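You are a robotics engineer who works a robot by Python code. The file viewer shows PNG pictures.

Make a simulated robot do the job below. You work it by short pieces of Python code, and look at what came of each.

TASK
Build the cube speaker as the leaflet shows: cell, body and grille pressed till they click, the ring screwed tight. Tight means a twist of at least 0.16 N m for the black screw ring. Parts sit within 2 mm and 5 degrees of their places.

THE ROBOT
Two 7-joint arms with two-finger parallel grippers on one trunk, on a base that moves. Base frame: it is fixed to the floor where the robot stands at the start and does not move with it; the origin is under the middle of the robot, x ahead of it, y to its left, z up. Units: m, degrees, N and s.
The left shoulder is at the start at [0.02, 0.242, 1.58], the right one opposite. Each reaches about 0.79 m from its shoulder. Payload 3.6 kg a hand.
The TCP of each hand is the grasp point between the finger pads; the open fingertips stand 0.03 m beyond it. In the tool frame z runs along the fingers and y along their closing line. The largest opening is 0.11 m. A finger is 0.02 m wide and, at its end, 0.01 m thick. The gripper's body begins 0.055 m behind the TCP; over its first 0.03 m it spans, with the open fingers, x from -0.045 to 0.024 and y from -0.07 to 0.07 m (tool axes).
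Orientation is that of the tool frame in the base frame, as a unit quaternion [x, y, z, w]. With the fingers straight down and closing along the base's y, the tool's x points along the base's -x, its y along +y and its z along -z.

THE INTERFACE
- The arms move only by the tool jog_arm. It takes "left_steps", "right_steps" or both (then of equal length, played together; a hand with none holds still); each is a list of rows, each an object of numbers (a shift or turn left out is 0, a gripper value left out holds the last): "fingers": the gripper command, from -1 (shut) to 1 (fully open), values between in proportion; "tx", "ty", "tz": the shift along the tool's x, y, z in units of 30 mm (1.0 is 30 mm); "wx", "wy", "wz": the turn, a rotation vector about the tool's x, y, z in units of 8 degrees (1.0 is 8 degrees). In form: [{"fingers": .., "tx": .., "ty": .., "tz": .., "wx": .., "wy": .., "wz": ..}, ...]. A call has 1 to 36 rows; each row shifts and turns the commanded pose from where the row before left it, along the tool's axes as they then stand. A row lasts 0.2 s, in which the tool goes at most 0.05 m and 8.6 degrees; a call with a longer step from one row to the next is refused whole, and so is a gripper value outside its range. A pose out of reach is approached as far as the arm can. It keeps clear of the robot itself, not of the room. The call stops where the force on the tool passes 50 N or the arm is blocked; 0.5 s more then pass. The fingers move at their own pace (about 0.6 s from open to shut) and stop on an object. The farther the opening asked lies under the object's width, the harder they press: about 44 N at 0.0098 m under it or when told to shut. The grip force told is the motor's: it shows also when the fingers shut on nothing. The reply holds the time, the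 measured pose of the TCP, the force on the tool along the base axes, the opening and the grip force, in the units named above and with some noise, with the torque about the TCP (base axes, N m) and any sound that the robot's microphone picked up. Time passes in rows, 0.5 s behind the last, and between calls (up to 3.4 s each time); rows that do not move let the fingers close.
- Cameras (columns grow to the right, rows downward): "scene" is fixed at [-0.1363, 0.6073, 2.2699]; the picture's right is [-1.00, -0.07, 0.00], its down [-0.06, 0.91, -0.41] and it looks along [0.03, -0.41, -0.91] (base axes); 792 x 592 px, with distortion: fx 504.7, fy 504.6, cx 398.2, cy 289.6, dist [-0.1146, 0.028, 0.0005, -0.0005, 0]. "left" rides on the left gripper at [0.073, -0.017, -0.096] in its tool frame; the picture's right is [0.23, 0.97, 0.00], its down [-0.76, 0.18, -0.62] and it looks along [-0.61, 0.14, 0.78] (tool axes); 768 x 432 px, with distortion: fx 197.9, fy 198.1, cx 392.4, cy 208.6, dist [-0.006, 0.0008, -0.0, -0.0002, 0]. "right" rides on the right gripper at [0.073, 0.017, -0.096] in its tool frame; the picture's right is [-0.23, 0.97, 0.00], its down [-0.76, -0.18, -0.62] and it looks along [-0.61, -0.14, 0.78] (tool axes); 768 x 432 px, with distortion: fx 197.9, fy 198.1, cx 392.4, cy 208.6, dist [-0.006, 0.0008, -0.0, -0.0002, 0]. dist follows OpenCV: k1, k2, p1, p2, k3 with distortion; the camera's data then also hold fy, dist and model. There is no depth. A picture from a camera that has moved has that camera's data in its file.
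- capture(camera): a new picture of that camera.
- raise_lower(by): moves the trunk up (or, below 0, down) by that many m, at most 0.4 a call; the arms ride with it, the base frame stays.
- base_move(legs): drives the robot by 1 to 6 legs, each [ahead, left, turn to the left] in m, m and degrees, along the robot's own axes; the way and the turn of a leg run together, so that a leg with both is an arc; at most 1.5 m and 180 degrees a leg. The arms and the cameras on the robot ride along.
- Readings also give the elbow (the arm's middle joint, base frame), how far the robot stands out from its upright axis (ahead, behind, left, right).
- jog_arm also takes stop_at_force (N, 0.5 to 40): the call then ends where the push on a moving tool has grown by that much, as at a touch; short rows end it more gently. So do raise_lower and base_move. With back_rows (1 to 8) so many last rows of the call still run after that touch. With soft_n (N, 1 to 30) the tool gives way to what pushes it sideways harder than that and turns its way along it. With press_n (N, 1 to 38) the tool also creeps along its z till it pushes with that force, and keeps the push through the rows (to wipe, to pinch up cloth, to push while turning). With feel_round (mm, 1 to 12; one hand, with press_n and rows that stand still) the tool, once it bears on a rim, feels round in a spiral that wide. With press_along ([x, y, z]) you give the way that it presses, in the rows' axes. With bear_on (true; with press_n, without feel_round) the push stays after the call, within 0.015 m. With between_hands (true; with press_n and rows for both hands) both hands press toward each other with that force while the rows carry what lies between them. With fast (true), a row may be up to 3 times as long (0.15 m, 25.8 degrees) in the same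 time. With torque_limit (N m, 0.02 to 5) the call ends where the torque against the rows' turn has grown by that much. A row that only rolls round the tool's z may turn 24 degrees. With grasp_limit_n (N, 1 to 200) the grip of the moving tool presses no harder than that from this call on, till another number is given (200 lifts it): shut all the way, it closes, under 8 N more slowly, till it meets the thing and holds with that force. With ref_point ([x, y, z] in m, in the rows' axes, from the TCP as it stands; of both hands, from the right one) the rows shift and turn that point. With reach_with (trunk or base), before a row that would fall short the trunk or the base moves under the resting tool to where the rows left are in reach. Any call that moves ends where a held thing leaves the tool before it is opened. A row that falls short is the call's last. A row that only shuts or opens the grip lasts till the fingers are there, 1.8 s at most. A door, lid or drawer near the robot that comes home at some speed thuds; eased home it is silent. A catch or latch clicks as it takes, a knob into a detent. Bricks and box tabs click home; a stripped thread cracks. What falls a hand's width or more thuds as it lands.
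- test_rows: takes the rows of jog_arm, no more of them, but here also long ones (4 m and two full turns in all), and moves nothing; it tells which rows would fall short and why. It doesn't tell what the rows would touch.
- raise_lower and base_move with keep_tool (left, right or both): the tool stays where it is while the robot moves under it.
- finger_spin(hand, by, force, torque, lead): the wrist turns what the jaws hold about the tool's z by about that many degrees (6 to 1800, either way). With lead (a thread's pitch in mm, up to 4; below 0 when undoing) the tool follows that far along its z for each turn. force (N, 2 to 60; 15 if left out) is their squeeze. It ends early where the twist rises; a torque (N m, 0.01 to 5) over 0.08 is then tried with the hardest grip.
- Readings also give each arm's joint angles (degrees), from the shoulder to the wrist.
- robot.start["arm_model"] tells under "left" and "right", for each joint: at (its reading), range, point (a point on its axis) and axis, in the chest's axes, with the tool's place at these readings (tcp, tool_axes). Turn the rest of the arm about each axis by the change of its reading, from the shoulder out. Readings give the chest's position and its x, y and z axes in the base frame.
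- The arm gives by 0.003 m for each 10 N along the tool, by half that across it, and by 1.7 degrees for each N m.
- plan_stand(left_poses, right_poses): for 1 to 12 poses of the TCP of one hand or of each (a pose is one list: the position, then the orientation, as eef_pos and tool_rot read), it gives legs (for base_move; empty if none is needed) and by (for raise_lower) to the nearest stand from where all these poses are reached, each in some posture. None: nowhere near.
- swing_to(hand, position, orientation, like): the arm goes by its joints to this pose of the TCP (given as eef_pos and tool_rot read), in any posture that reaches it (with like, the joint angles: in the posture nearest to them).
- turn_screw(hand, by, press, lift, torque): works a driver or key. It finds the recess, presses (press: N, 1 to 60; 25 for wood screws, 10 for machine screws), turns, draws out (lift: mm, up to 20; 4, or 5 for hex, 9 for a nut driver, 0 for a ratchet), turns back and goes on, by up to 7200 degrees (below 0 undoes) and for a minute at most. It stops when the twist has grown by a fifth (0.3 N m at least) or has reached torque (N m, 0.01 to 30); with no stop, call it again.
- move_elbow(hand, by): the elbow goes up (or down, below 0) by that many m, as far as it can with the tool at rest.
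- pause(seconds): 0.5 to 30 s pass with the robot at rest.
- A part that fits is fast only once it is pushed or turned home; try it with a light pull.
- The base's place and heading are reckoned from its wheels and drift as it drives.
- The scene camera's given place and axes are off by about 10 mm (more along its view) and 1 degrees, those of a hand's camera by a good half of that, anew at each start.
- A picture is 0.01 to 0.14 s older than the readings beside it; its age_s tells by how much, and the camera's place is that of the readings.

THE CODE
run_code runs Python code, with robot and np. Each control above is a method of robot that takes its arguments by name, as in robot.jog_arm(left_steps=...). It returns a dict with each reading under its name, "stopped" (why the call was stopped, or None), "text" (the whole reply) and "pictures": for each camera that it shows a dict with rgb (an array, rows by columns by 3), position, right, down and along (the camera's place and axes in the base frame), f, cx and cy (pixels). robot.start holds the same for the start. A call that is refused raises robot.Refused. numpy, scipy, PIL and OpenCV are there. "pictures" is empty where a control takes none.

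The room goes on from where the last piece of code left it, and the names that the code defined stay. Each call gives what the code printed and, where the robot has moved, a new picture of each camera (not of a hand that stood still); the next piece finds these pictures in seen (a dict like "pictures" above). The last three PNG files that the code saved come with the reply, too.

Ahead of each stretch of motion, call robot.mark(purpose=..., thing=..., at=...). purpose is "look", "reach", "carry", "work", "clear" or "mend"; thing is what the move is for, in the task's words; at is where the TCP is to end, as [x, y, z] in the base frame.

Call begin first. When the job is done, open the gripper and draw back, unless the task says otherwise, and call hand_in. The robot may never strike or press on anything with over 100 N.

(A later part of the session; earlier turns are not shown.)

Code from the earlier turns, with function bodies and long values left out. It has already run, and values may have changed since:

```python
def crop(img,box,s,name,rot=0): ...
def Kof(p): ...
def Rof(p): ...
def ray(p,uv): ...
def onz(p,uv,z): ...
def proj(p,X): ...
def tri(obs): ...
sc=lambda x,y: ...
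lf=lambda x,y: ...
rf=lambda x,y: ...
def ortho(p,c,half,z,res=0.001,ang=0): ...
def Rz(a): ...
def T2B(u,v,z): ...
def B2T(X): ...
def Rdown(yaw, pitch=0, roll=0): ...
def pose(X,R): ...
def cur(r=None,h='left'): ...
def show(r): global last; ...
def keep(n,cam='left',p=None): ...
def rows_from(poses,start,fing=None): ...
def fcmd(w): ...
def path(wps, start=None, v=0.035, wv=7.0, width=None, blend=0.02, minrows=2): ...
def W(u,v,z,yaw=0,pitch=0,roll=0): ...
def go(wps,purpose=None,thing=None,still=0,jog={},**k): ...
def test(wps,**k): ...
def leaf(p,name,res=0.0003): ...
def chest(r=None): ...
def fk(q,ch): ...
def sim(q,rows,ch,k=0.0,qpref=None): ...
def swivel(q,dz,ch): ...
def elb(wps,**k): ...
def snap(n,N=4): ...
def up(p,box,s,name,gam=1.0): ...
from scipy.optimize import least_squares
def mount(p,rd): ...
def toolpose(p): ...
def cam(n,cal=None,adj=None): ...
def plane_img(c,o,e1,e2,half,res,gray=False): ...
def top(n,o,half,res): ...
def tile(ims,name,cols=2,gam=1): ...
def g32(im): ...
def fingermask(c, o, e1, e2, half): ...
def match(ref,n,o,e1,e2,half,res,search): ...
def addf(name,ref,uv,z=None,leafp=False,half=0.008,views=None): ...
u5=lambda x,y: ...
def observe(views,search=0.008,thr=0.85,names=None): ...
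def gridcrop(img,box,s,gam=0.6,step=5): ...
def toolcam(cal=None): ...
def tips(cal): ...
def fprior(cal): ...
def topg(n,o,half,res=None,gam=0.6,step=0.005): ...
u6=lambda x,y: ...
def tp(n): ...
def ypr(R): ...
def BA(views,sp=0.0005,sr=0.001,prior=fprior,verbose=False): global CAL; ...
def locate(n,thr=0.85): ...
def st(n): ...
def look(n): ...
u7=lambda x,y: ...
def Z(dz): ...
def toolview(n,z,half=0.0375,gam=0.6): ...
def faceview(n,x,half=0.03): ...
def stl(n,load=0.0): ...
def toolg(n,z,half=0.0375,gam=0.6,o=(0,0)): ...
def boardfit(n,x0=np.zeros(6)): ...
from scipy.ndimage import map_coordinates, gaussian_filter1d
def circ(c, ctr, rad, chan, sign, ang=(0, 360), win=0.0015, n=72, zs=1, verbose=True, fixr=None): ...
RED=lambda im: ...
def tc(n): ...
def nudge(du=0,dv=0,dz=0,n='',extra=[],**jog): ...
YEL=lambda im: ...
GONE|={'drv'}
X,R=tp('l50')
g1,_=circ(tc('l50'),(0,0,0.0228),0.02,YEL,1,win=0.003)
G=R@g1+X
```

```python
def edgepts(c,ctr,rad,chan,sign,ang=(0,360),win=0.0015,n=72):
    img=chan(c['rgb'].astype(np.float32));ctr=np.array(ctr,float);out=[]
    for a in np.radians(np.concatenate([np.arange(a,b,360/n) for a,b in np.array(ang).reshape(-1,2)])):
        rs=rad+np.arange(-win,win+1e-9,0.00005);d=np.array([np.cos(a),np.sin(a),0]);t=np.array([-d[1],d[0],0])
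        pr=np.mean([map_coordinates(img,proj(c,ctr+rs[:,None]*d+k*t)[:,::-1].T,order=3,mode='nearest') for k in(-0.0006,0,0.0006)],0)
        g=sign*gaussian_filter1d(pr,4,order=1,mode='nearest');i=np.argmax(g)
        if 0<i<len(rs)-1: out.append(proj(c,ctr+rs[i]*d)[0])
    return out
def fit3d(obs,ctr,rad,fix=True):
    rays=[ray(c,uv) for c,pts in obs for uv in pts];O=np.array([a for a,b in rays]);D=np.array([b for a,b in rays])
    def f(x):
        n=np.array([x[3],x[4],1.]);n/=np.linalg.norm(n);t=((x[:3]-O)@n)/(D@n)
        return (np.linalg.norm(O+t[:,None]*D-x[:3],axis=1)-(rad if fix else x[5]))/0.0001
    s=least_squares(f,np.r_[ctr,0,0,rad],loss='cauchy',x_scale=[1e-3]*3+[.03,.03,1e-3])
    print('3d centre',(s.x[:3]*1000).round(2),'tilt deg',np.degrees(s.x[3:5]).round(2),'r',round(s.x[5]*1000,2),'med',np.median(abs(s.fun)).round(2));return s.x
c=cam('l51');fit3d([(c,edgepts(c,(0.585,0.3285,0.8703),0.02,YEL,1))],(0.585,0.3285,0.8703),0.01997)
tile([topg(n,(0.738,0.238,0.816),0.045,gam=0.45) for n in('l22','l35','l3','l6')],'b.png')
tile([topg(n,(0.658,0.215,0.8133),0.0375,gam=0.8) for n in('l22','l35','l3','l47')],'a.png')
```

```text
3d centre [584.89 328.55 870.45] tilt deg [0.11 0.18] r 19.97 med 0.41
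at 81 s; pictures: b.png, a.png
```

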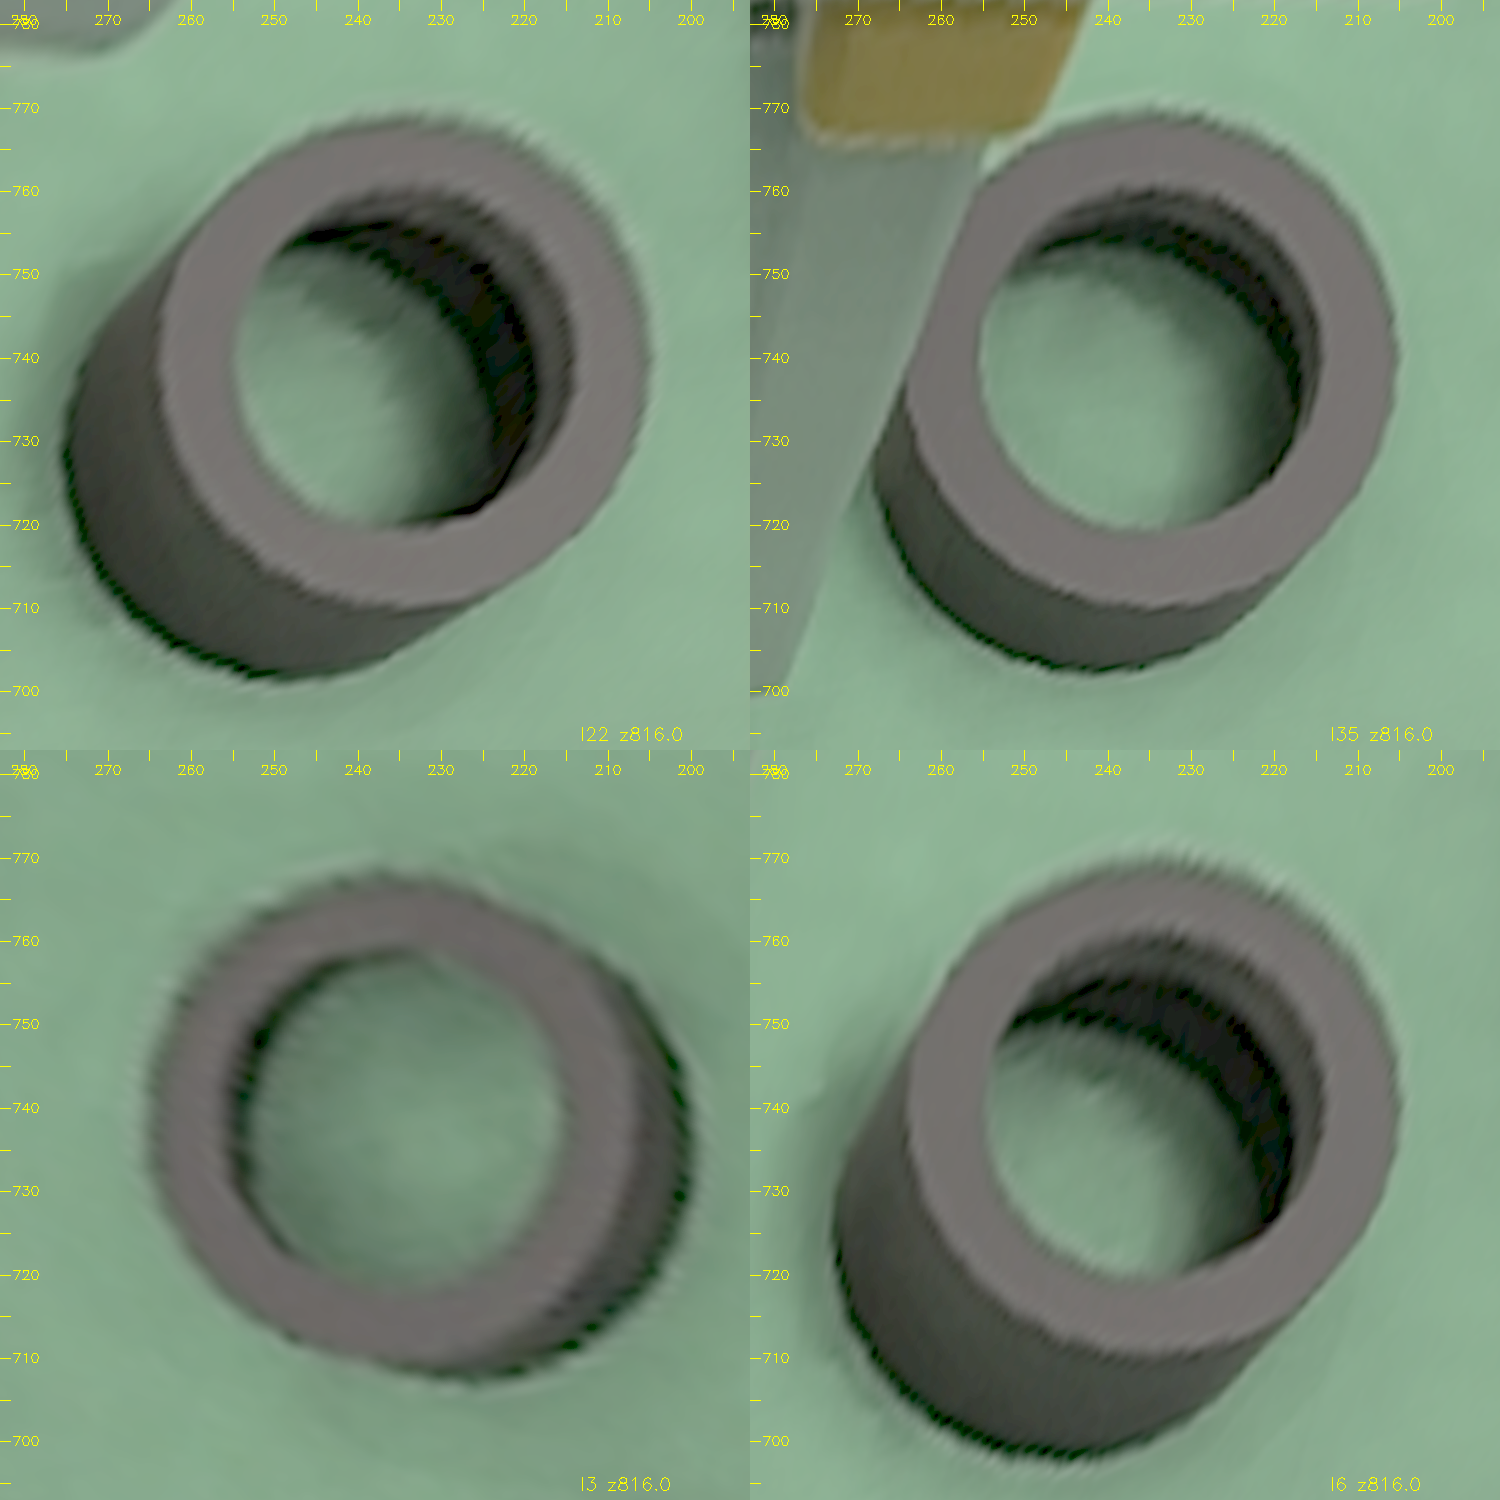

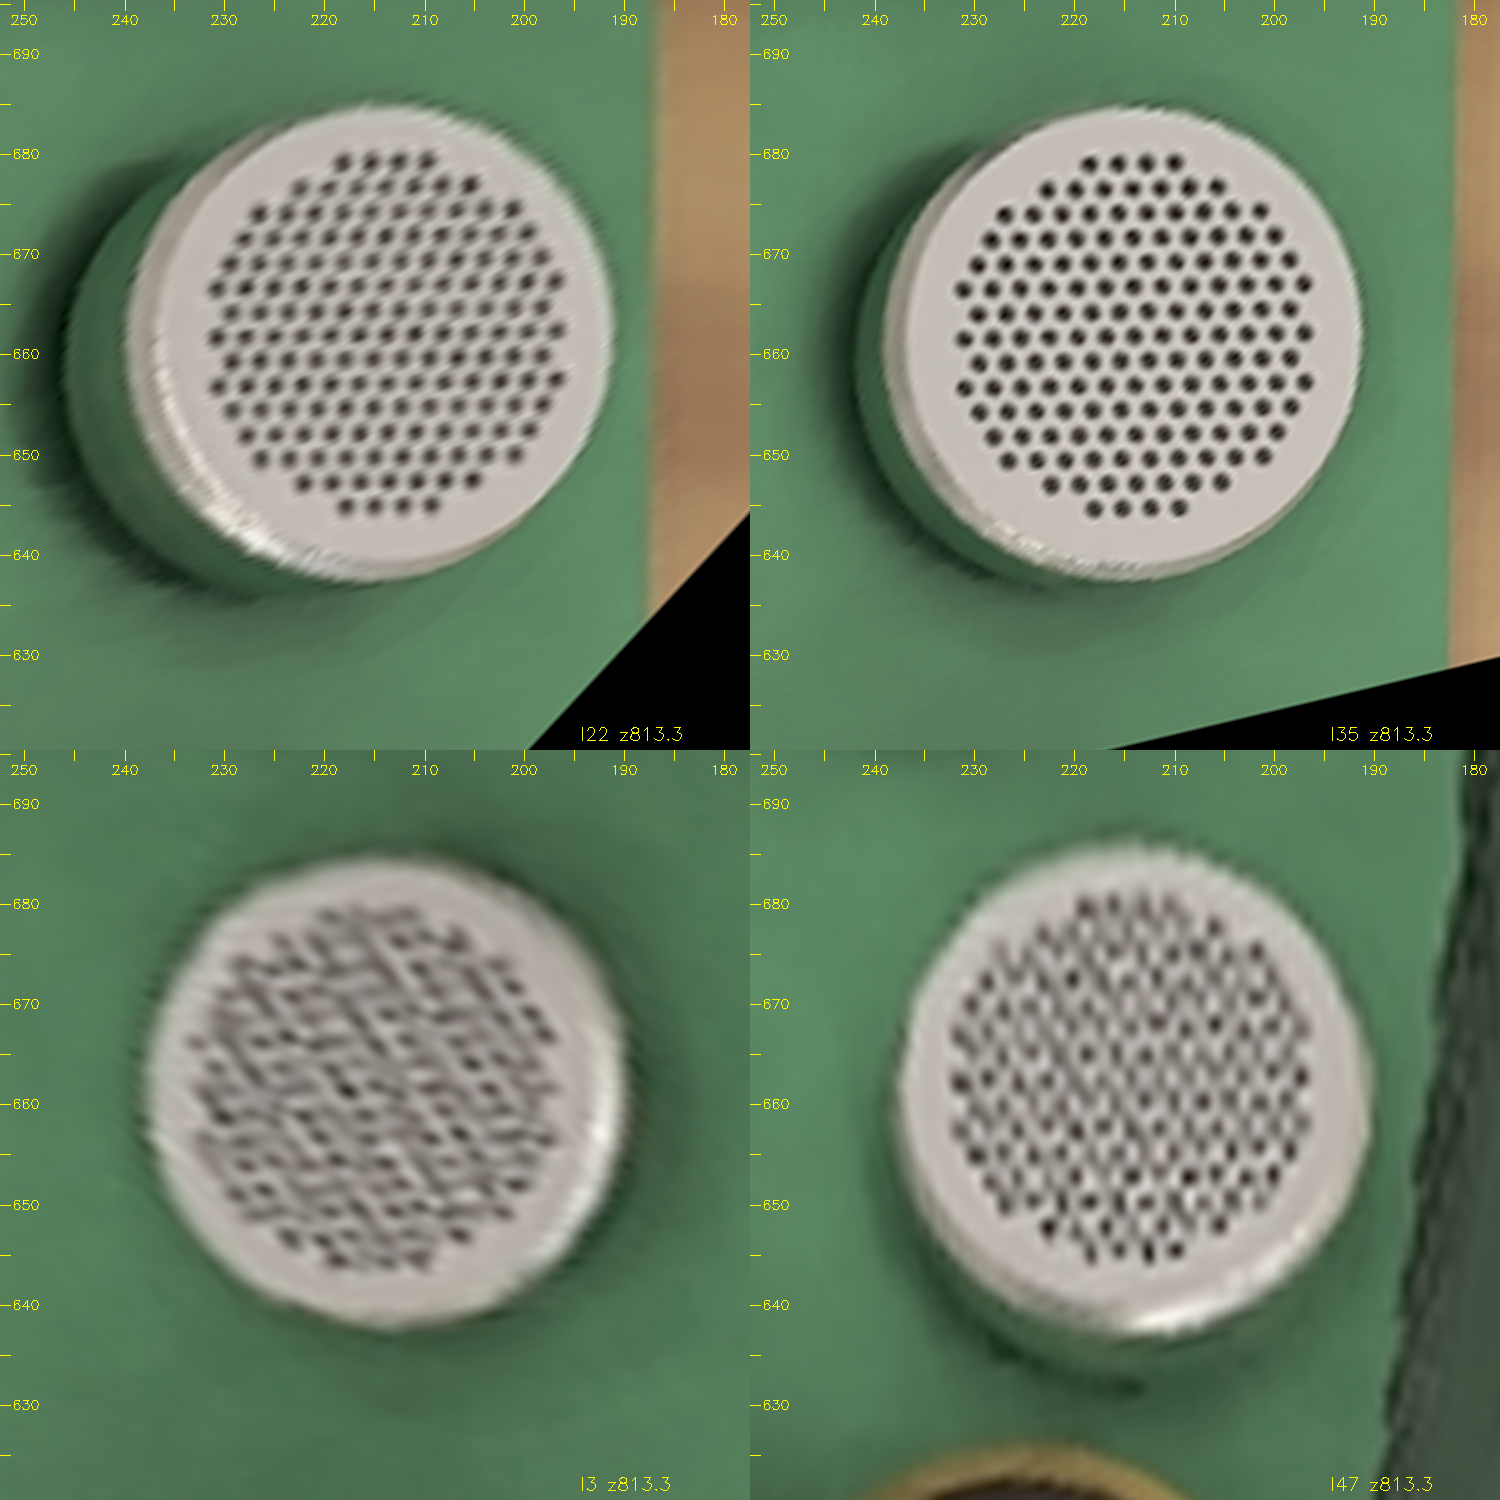

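```python
X,R=tp('l51')
w=[W(X[0],X[1],0.912,-0.2),W(0.66,0.283,0.912,0),W(0.7388,0.2354,0.885,0),W(0.7388,0.2354,0.856,0)]
elb(w)
rows=path(w,start=st('l51'),v=0.03,blend=0.012,width=0.074)
robot.mark(purpose='reach',thing='black screw ring',at=list(map(float,T2B(0.7388,0.2354,0.8365))))
r=robot.jog_arm(left_steps=rows+[{'tx':0.0}]);show(r)
look('l52');X,R=tp('l52')
GRN=lambda im:im[...,1]-im[...,0]
LUM=lambda im:im.mean(-1)
tile([topg('l52',(0.738,0.235,0.8168),0.045,gam=0.45),topg('l52',(0.738,0.235,0.805),0.045,gam=0.45)],'b.png')
circ(cam('l52'),(0.7388,0.2354,0.8168),0.0292,GRN,1,ang=(-80,80),win=0.003)
circ(cam('l52'),(0.7388,0.2354,0.8168),0.0203,GRN,-1,ang=(110,250),win=0.003)
circ(cam('l52'),(0.7388,0.2354,0.805),0.0292,LUM,1,ang=(110,250),win=0.003)
```

```text
elbow max v 0.38 q [ 20.  13. -20.  68.  48. -99.  45.]
time: 83.3 | left_wrist_force: [-0.6, 0.2, 0.4] | left_wrist_torque: [-0.01, 0.01, 0.03] | left_gripper_width: 0.0736 | left_finger_force: 0.1 | left_joint angles: [20.7, 12.5, -20.4, 67.1, 48.2, -98.5, 44.8] | left joints allow a turn about the tool's z of: [230.0, -140.0]
  TCP(uvz) [0.7408 0.2359 0.8567] ypr [ 0.2  -0.05 -0.1 ] elbow [0.464 0.297 1.117] chest [ 0.314 -0.     1.397] base [0.1958, -0.2356, -50.9]
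l52 pos sd [0. 0. 0.] ['stopped', 'text', 'taken', 'pictures']
l52 at [0.7404 0.2351 0.858 ] [ 0.21  0.08 -0.12] adj [1.27 0.12 0.57] [-0.02  0.03  0.08] n 3 med err 0.58
circle [739.22 235.78 816.8 ] r 29.33 n 32 med 0.15
circle [738.94 235.84 816.8 ] r 20.35 n 28 med 0.09
circle [739.5  235.88 805.  ] r 29.7 n 28 med 0.12
at 83 s; pictures: scene, left, b.png
```

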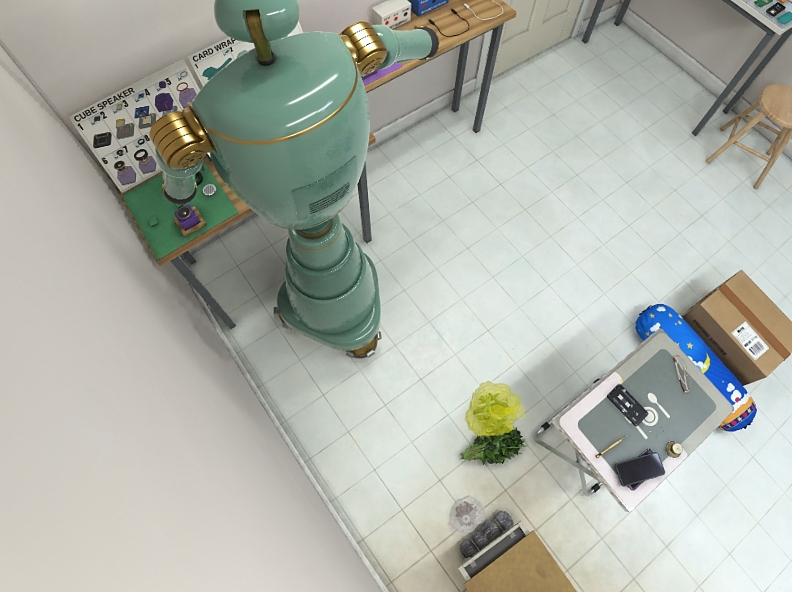

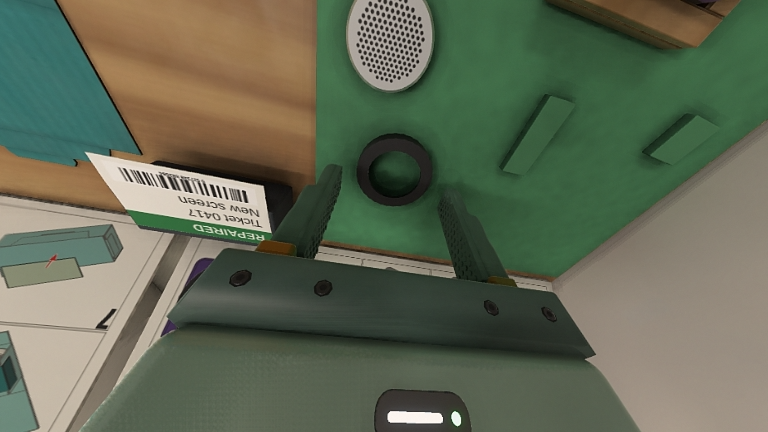

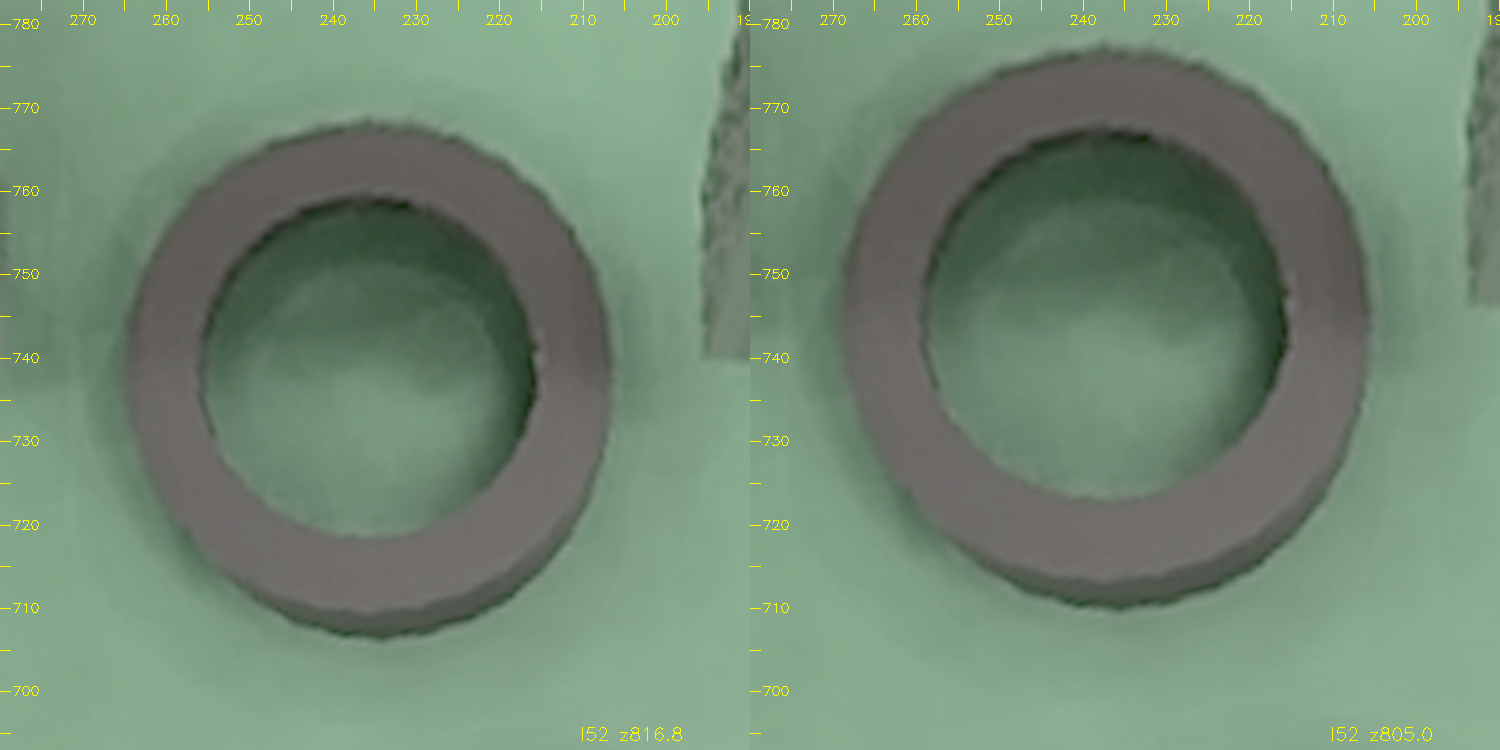

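```python
r=go([W(0.7391,0.2356,0.8372,0)],start=st('l52'),v=0.010,still=1)
look('l53');X,R=tp('l53')
def ringfit(n,z):
    a,ra=circ(tc(n),(0,0,z),0.0292,GRN,1,ang=(110,250),win=0.003);b,rb=circ(tc(n),(0,0,z),0.0203,GRN,-1,ang=(-70,70),win=0.003);return a,b
for z in(0.019,0.0205): ringfit('l53',z)
tile([toolg('l53',0.0204,0.045,0.45)],'b.png',1)
```

```text
time: 84.6 | left_wrist_force: [0.2, 0.2, 0.1] | left_wrist_torque: [0.03, 0.03, 0.03] | left_gripper_width: 0.0736 | left_finger_force: 0.1 | left_joint angles: [21.4, 12.2, -21.6, 61.9, 46.2, -92.4, 41.8] | left joints allow a turn about the tool's z of: [230.0, -150.0]
  TCP(uvz) [0.7389 0.2363 0.8363] ypr [ 0.2  -0.1  -0.21] elbow [0.472 0.295 1.116] chest [ 0.314 -0.     1.397] base [0.1958, -0.2356, -50.9]
l53 pos sd [0. 0. 0.] ['stopped', 'text', 'taken', 'pictures']
l53 at [0.7389 0.2357 0.8365] [ 0.35  0.1  -0.14] adj [ 0.52 -0.34  0.19] [-0.1   0.05  0.06] n 2 med err 0.35
circle [ 0.36 -1.08 19.  ] r 29.16 n 28 med 0.1
circle [ 0.8  -0.98 19.  ] r 19.65 n 28 med 0.09
circle [-0.69 -0.86 20.5 ] r 29.49 n 28 med 0.11
circle [-0.15 -0.79 20.5 ] r 19.88 n 28 med 0.08
at 85 s; pictures: scene, left, b.png
```

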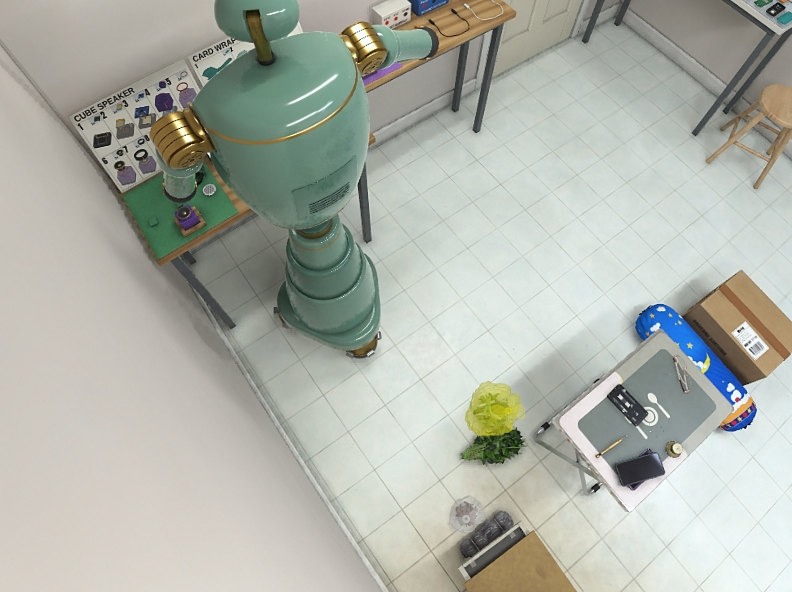

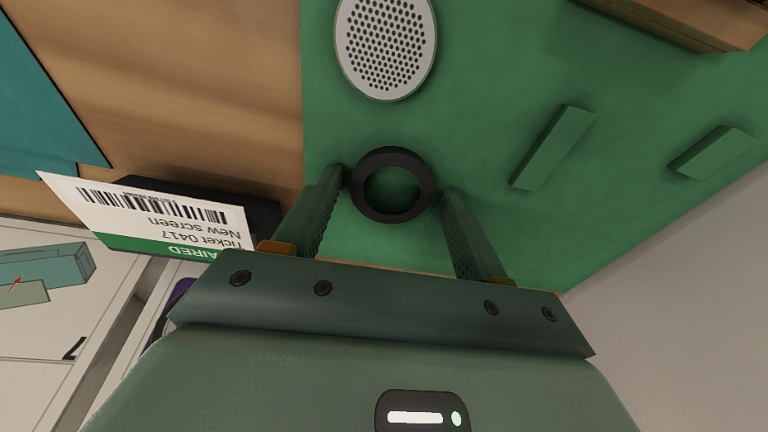

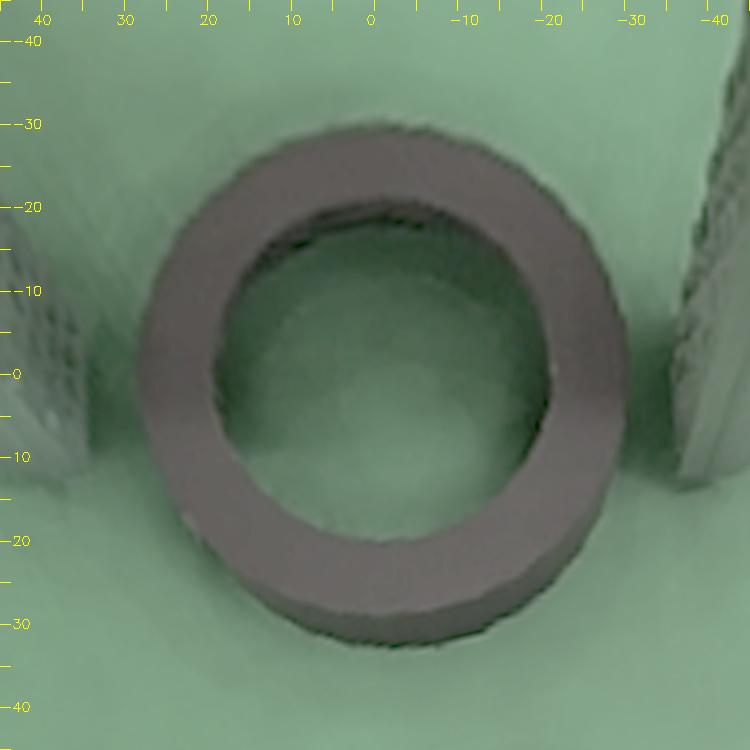

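```python
r=robot.jog_arm(left_steps=[{'fingers':-1.0}],grasp_limit_n=25);show(r)
look('l54');a,b=ringfit('l54',0.0197)
X,R=tp('l53')
w=[W(X[0],X[1],0.885,0.3),W(0.66,0.283,0.918,0),W(0.5852,0.3282,0.918,0),W(0.5852,0.3282,0.9055,0)]
if 0.056<r['left_gripper_width']<0.06:
    r=go(w,'carry','black screw ring',start=st('l53'),v=0.028,blend=0.01,still=1)
    look('l55');X,R=tp('l55')
    tile([toolg('l54',0.0197,0.045,0.45),toolg('l55',0.0197,0.045,0.45),topg('l55',(0.585,0.329,0.8603),0.045),topg('l55',(0.585,0.329,X[2]-0.0315),0.045)],'b.png')
```

```text
time: 85.9 | left_wrist_force: [-0.7, 0.6, 1.5] | left_mean force: [0.21, 0.14, 0.56] | left_wrist_torque: [0.0, 0.01, 0.04] | left_gripper_width: 0.0572 | left_finger_force: 21.5 | left_joint angles: [21.4, 12.2, -21.7, 61.8, 46.2, -92.4, 41.4] | left joints allow a turn about the tool's z of: [230.0, -150.0]
  TCP(uvz) [0.7388 0.2367 0.8363] ypr [-0.05 -0.05 -0.1 ] elbow [0.472 0.295 1.116] chest [ 0.313 -0.     1.397] base [0.1958, -0.2356, -50.9]
l54 pos sd [0. 0. 0.] ['stopped', 'text', 'taken', 'pictures']
l54 at [0.7386 0.2363 0.8366] [-0.07  0.07 -0.13] adj [ 1.18 -0.82 -0.19] [-0.03  0.03  0.06] n 2 med err 0.42
circle [-0.65  0.43 19.7 ] r 29.44 n 28 med 0.08
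circle [-0.63  0.3  19.7 ] r 20.3 n 28 med 0.11
time: 88.3 | left_wrist_force: [0.5, 0.1, 0.2] | left_wrist_torque: [-0.02, -0.01, 0.01] | left_gripper_width: 0.0573 | left_finger_force: 25.6 | left_joint angles: [-12.6, 27.1, -4.2, 108.3, 60.6, -110.0, 48.3] | left joints allow a turn about the tool's z of: [240.0, -110.0]
  TCP(uvz) [0.5841 0.3305 0.9039] ypr [-0.05 -0.15 -0.06] elbow [0.304 0.383 1.118] chest [ 0.314 -0.     1.397] base [0.1958, -0.2357, -50.9]
l55 pos sd [0. 0. 0.] ['stopped', 'text', 'taken', 'pictures']
l55 at [0.5847 0.3302 0.9045] [-0.22 -0.14 -0.05] adj [ 0.65  0.31 -0.22] [-0.01 -0.01 -0.06] n 9 med err 0.1
at 88 s; pictures: scene, left, b.png
```

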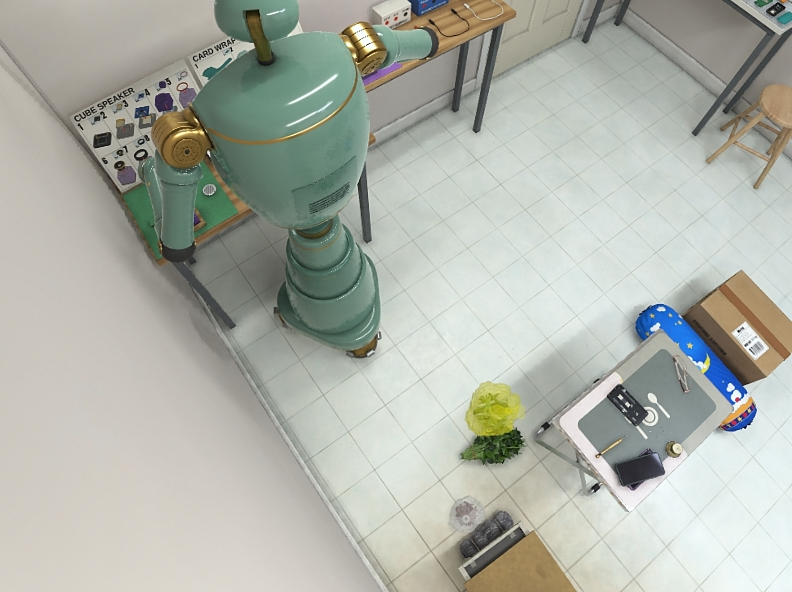

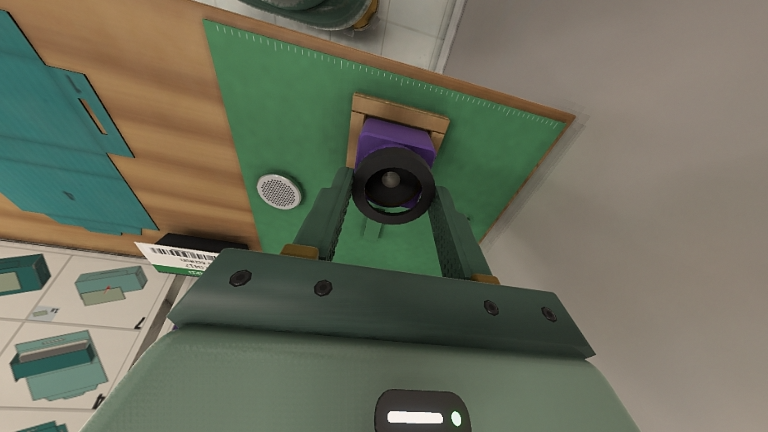

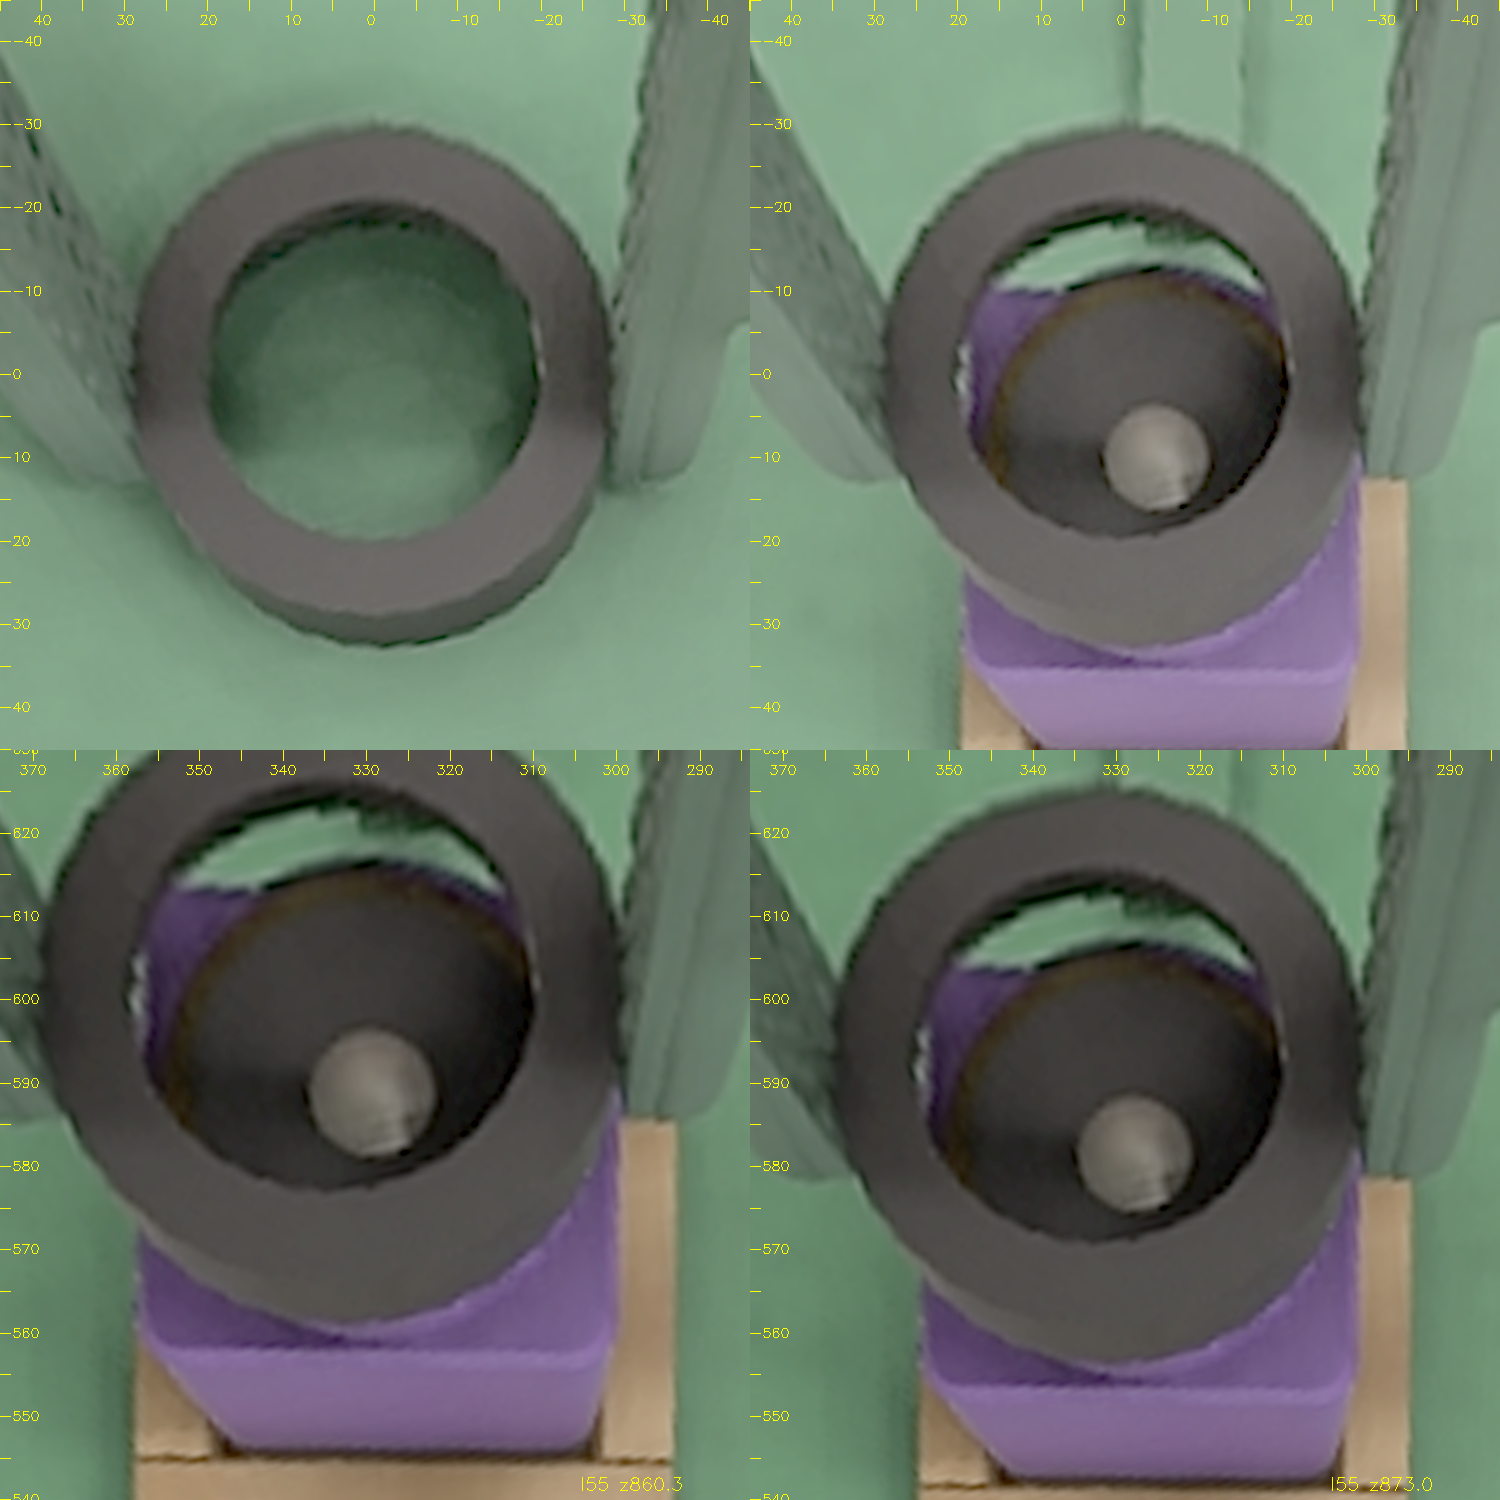

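```python
r=go([W(0.5848,0.3282,0.9025,-0.2),W(0.5848,0.3282,0.892,-0.2)],'carry','black screw ring',start=st('l55'),v=0.0018,blend=0.0008,jog=dict(stop_at_force=3))
look('l56');X,R=tp('l56')
tile([toolg('l56',0.0197,0.045,0.45),topg('l56',(0.585,0.329,0.8603),0.045)],'b.png')
```

```text
time: 90.2 | left_wrist_force: [-0.6, 0.3, 2.0] | left_wrist_torque: [-0.02, 0.01, 0.01] | left_gripper_width: 0.0573 | left_finger_force: 25.5 | left_joint angles: [-12.7, 26.8, -4.8, 107.2, 59.2, -108.2, 47.4] | left joints allow a turn about the tool's z of: [240.0, -110.0] | stopped in row 7 (left hand): the force on the tool changed by as much as was asked; the commanded pose now lies on the row's line, as far along as the tool got
  TCP(uvz) [0.5848 0.3283 0.8966] ypr [-0.05 -0.15 -0.06] elbow [0.299 0.379 1.117] chest [ 0.313 -0.     1.397] base [0.1958, -0.2356, -50.9]
l56 pos sd [0. 0. 0.] ['stopped', 'text', 'taken', 'pictures']
l56 at [0.584  0.3282 0.8974] [-0.17 -0.15 -0.05] adj [-0.05  0.06  0.54] [ 0.02  0.01 -0.15] n 9 med err 0.12
at 90 s; pictures: scene, left, b.png
```

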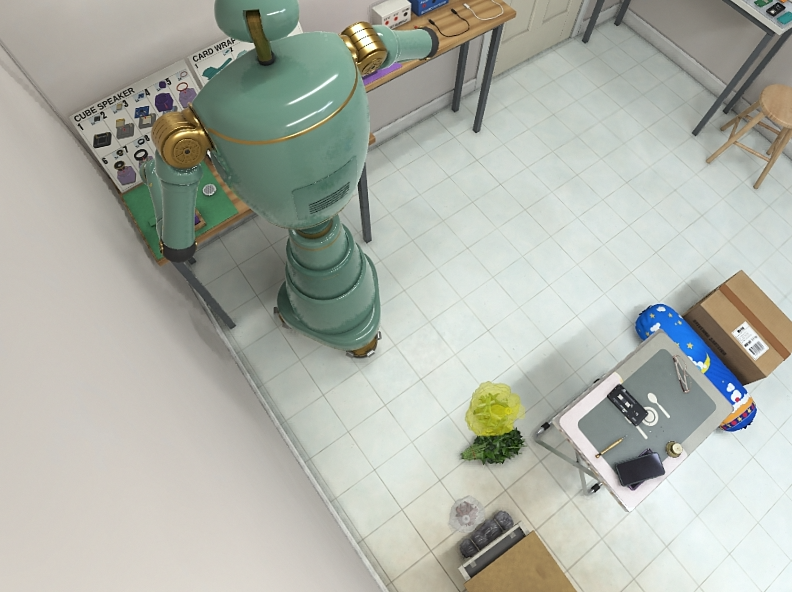

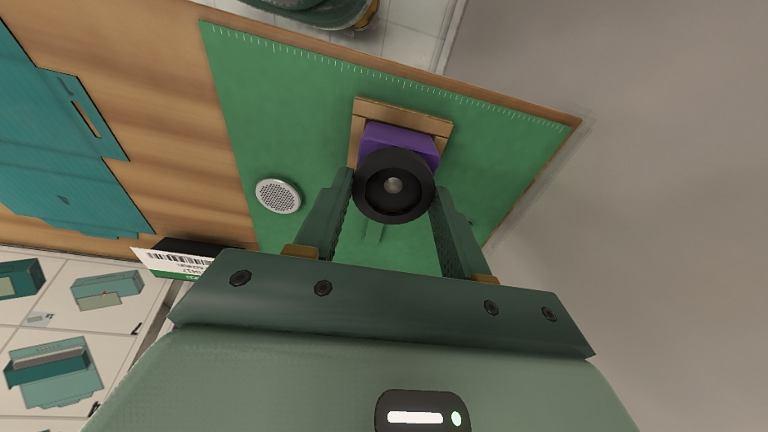

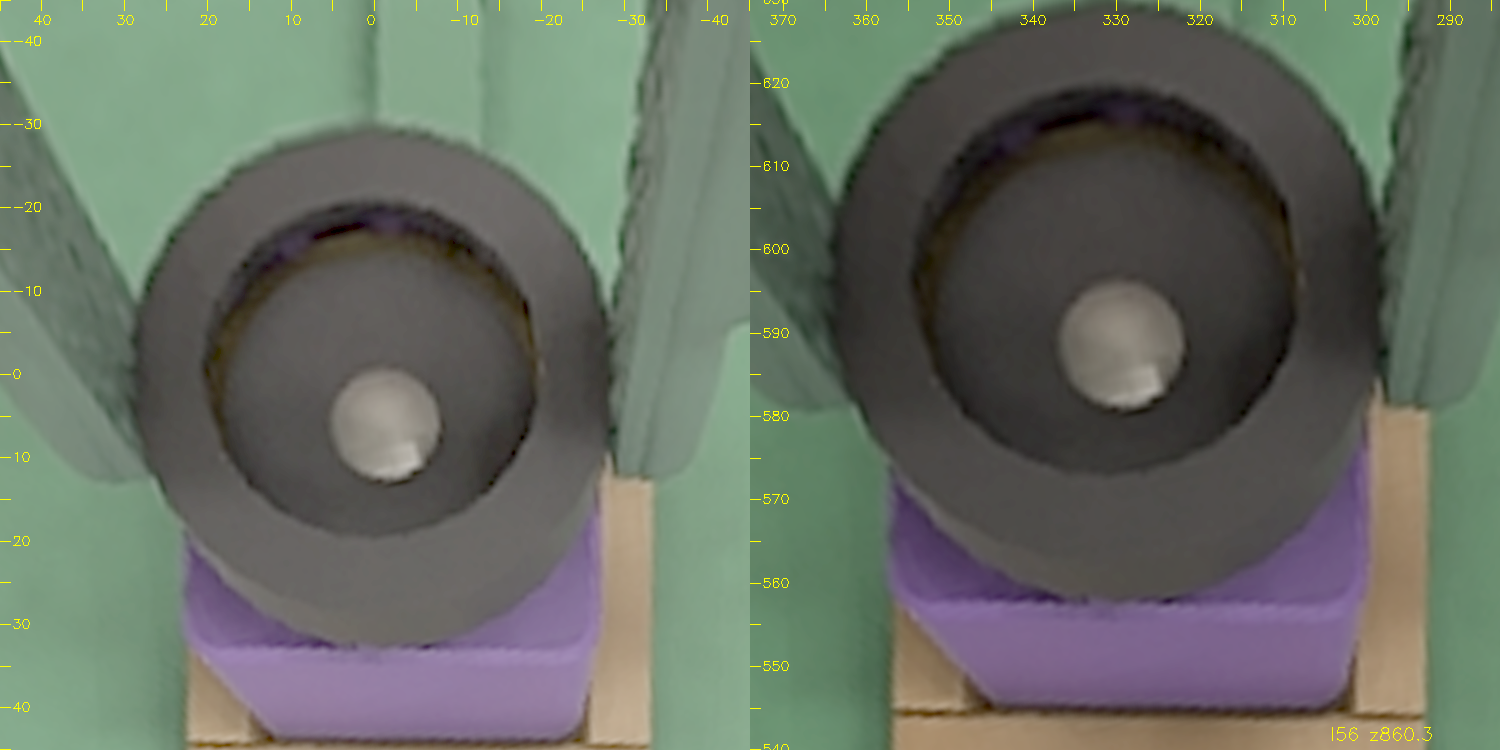

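```python
rows=[{'wz':2.5}]*10
o=sim(last['left_joint angles'],rows,chest())
for q,e in o: print(q.round(0),e.round(3))
print(robot.test_rows(left_steps=rows)['text'])
rows=[{'wz':-2.5}]*5
o=sim(last['left_joint angles'],rows,chest())
for q,e in o: print(q.round(0),e.round(3))
```

```text
[ -12.   31.   -9.  107.   61. -105.   30.] [0.306 0.401 1.129]
[ -11.   36.  -13.  107.   62. -102.   13.] [0.312 0.418 1.139]
[-10.  39. -17. 107.  63. -99.  -5.] [0.32  0.433 1.149]
[ -8.  43. -21. 107.  64. -96. -23.] [0.327 0.445 1.159]
[ -7.  45. -24. 107.  65. -94. -41.] [0.335 0.455 1.167]
[ -5.  48. -28. 107.  65. -92. -60.] [0.342 0.464 1.176]
[ -3.  50. -31. 107.  66. -89. -79.] [0.349 0.47  1.183]
[ -1.  52. -34. 107.  66. -88. -97.] [0.356 0.476 1.19 ]
[   1.   53.  -37.  107.   66.  -86. -116.] [0.362 0.481 1.196]
[   3.   55.  -40.  107.   66.  -84. -136.] [0.368 0.485 1.202]
every row is in reach
[ -13.   22.   -1.  107.   57. -111.   64.] [0.296 0.357 1.108]
[ -13.   16.    4.  107.   54. -114.   80.] [0.294 0.331 1.099]
[ -12.   10.    8.  107.   51. -116.   95.] [0.295 0.303 1.092]
[ -11.    4.   13.  107.   47. -118.  109.] [0.299 0.273 1.087]
[  -9.   -1.   18.  107.   42. -119.  123.] [0.306 0.243 1.084]
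at 90 s; pictures: scene
```

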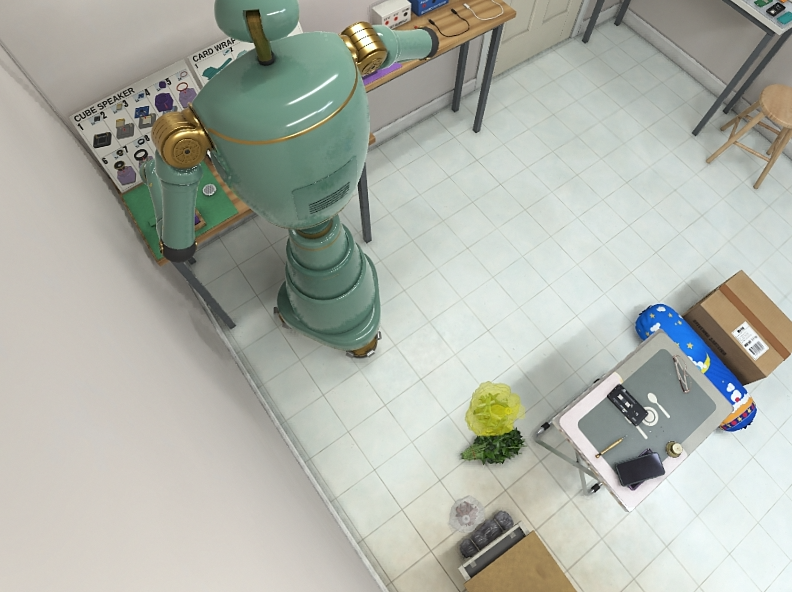

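```python
for dz in(-0.015,-0.025,-0.03):
    q=swivel(last['left_joint angles'],dz,chest());print('dz',dz,q.round(0),B2T(fk(q,chest())[2][3]).round(3))
    o=sim(q,[{'wz':2.5}]*12,chest());print('  +',[(20*(i+1),round(e[1],3),round(qq[6])) for i,(qq,e) in enumerate(o)])
    o=sim(q,[{'wz':-2.5}]*5,chest());print('  -',[(20*(i+1),round(e[1],3),round(qq[6]),round(qq[1])) for i,(qq,e) in enumerate(o)])
print(last['stands out'])
```

```text
dz -0.015 [ -13.   19.    2.  107.   56. -113.   42.] [0.294 0.343 1.103]
  + [(20, np.float64(0.368), 26), (40, np.float64(0.391), 9), (60, np.float64(0.41), -8), (80, np.float64(0.426), -26), (100, np.float64(0.439), -44), (120, np.float64(0.45), -62), (140, np.float64(0.459), -81), (160, np.float64(0.467), -99), (180, np.float64(0.473), -118), (200, np.float64(0.478), -137), (220, np.float64(0.483), -156), (240, np.float64(0.486), -175)]
  - [(20, np.float64(0.315), 57, 13), (40, np.float64(0.286), 72, 7), (60, np.float64(0.256), 86, 1), (80, np.float64(0.227), 100, -5), (100, np.float64(0.2), 113, -10)]
dz -0.025 [ -12.   11.    8.  107.   52. -116.   36.] [0.294 0.307 1.093]
  + [(20, np.float64(0.336), 21), (40, np.float64(0.362), 5), (60, np.float64(0.385), -12), (80, np.float64(0.405), -29), (100, np.float64(0.422), -46), (120, np.float64(0.436), -64), (140, np.float64(0.448), -83), (160, np.float64(0.457), -101), (180, np.float64(0.465), -120), (200, np.float64(0.472), -138), (220, np.float64(0.477), -157), (240, np.float64(0.482), -176)]
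  - [(20, np.float64(0.278), 50, 5), (40, np.float64(0.248), 64, -1), (60, np.float64(0.219), 78, -6), (80, np.float64(0.193), 91, -11), (100, np.float64(0.169), 104, -16)]
dz -0.03 [ -11.    6.   12.  107.   48. -118.   31.] [0.297 0.281 1.088]
  + [(20, np.float64(0.311), 16), (40, np.float64(0.34), 1), (60, np.float64(0.365), -15), (80, np.float64(0.388), -32), (100, np.float64(0.407), -49), (120, np.float64(0.424), -66), (140, np.float64(0.437), -84), (160, np.float64(0.449), -102), (180, np.float64(0.458), -121), (200, np.float64(0.466), -139), (220, np.float64(0.472), -158), (240, np.float64(0.478), -177)]
  - [(20, np.float64(0.251), 45, 0), (40, np.float64(0.222), 58, -6), (60, np.float64(0.195), 72, -11), (80, np.float64(0.171), 85, -16), (100, np.float64(0.15), 98, -20)]
[0.339, 0.326, 0.448, 0.575]
at 90 s; pictures: none, as the robot has not moved
```

```python
def roll(deg,step=16):
    n=int(np.ceil(abs(deg)/step))+1;w=np.ones(n);w[0]=w[-1]=0.5;w=w/w.sum()*deg
    return [{'wz':float(a/8)} for a in w]
robot.mark(purpose='work',thing='black screw ring',at=list(map(float,T2B(0.5848,0.3282,0.896))))
r=robot.jog_arm(left_steps=roll(-95),press_n=3);show(r)
look('l57')
r=robot.jog_arm(left_steps=roll(132),press_n=4,torque_limit=0.14);show(r);print(r['stands out'])
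look('l58')
tile([toolg('l57',0.0197,0.045,0.45),toolg('l58',0.0197,0.045,0.45)],'b.png')
```

```text
time: 92.2 | left_wrist_force: [-0.7, -0.5, 0.7] | left_wrist_torque: [0.02, 0.07, -0.06] | left_gripper_width: 0.0573 | left_finger_force: 24.7 | left_joint angles: [-9.6, -0.5, 17.3, 107.1, 42.8, -118.6, 118.9] | left joints allow a turn about the tool's z of: [330.0, -10.0]
  TCP(uvz) [0.5841 0.3269 0.8973] ypr [94.52 -0.21 -0.09] elbow [0.304 0.247 1.085] chest [ 0.313 -0.     1.397] base [0.1958, -0.2356, -50.9]
l57 pos sd [0. 0. 0.] ['stopped', 'text', 'taken', 'pictures']
l57 at [0.5849 0.3268 0.8968] [94.61  0.06 -0.22] adj [ 1.38 -1.2  -0.54] [-0.02 -0.02  0.14] n 6 med err 0.26
time: 94.6 | left_wrist_force: [-0.6, 3.7, 4.3] | left_wrist_torque: [0.02, 0.08, 0.06] | left_gripper_width: 0.057 | left_finger_force: 24.2 | left_joint angles: [-10.9, 35.2, -12.7, 106.8, 62.3, -102.8, 16.0] | left joints allow a turn about the tool's z of: [200.0, -140.0]
  TCP(uvz) [0.583  0.3284 0.8973] ypr [-36.92   0.32   0.01] elbow [0.312 0.418 1.141] chest [ 0.313 -0.     1.397] base [0.1958, -0.2357, -50.9]
[0.338, 0.326, 0.49, 0.575]
l58 pos sd [0. 0. 0.] ['stopped', 'text', 'taken', 'pictures']
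l58 at [0.5832 0.33   0.8965] [-36.56   0.26   0.05] adj [ 0.9  -0.02 -1.06] [-0.02 -0.02  0.44] n 8 med err 0.16
at 95 s; pictures: scene, left, b.png
```

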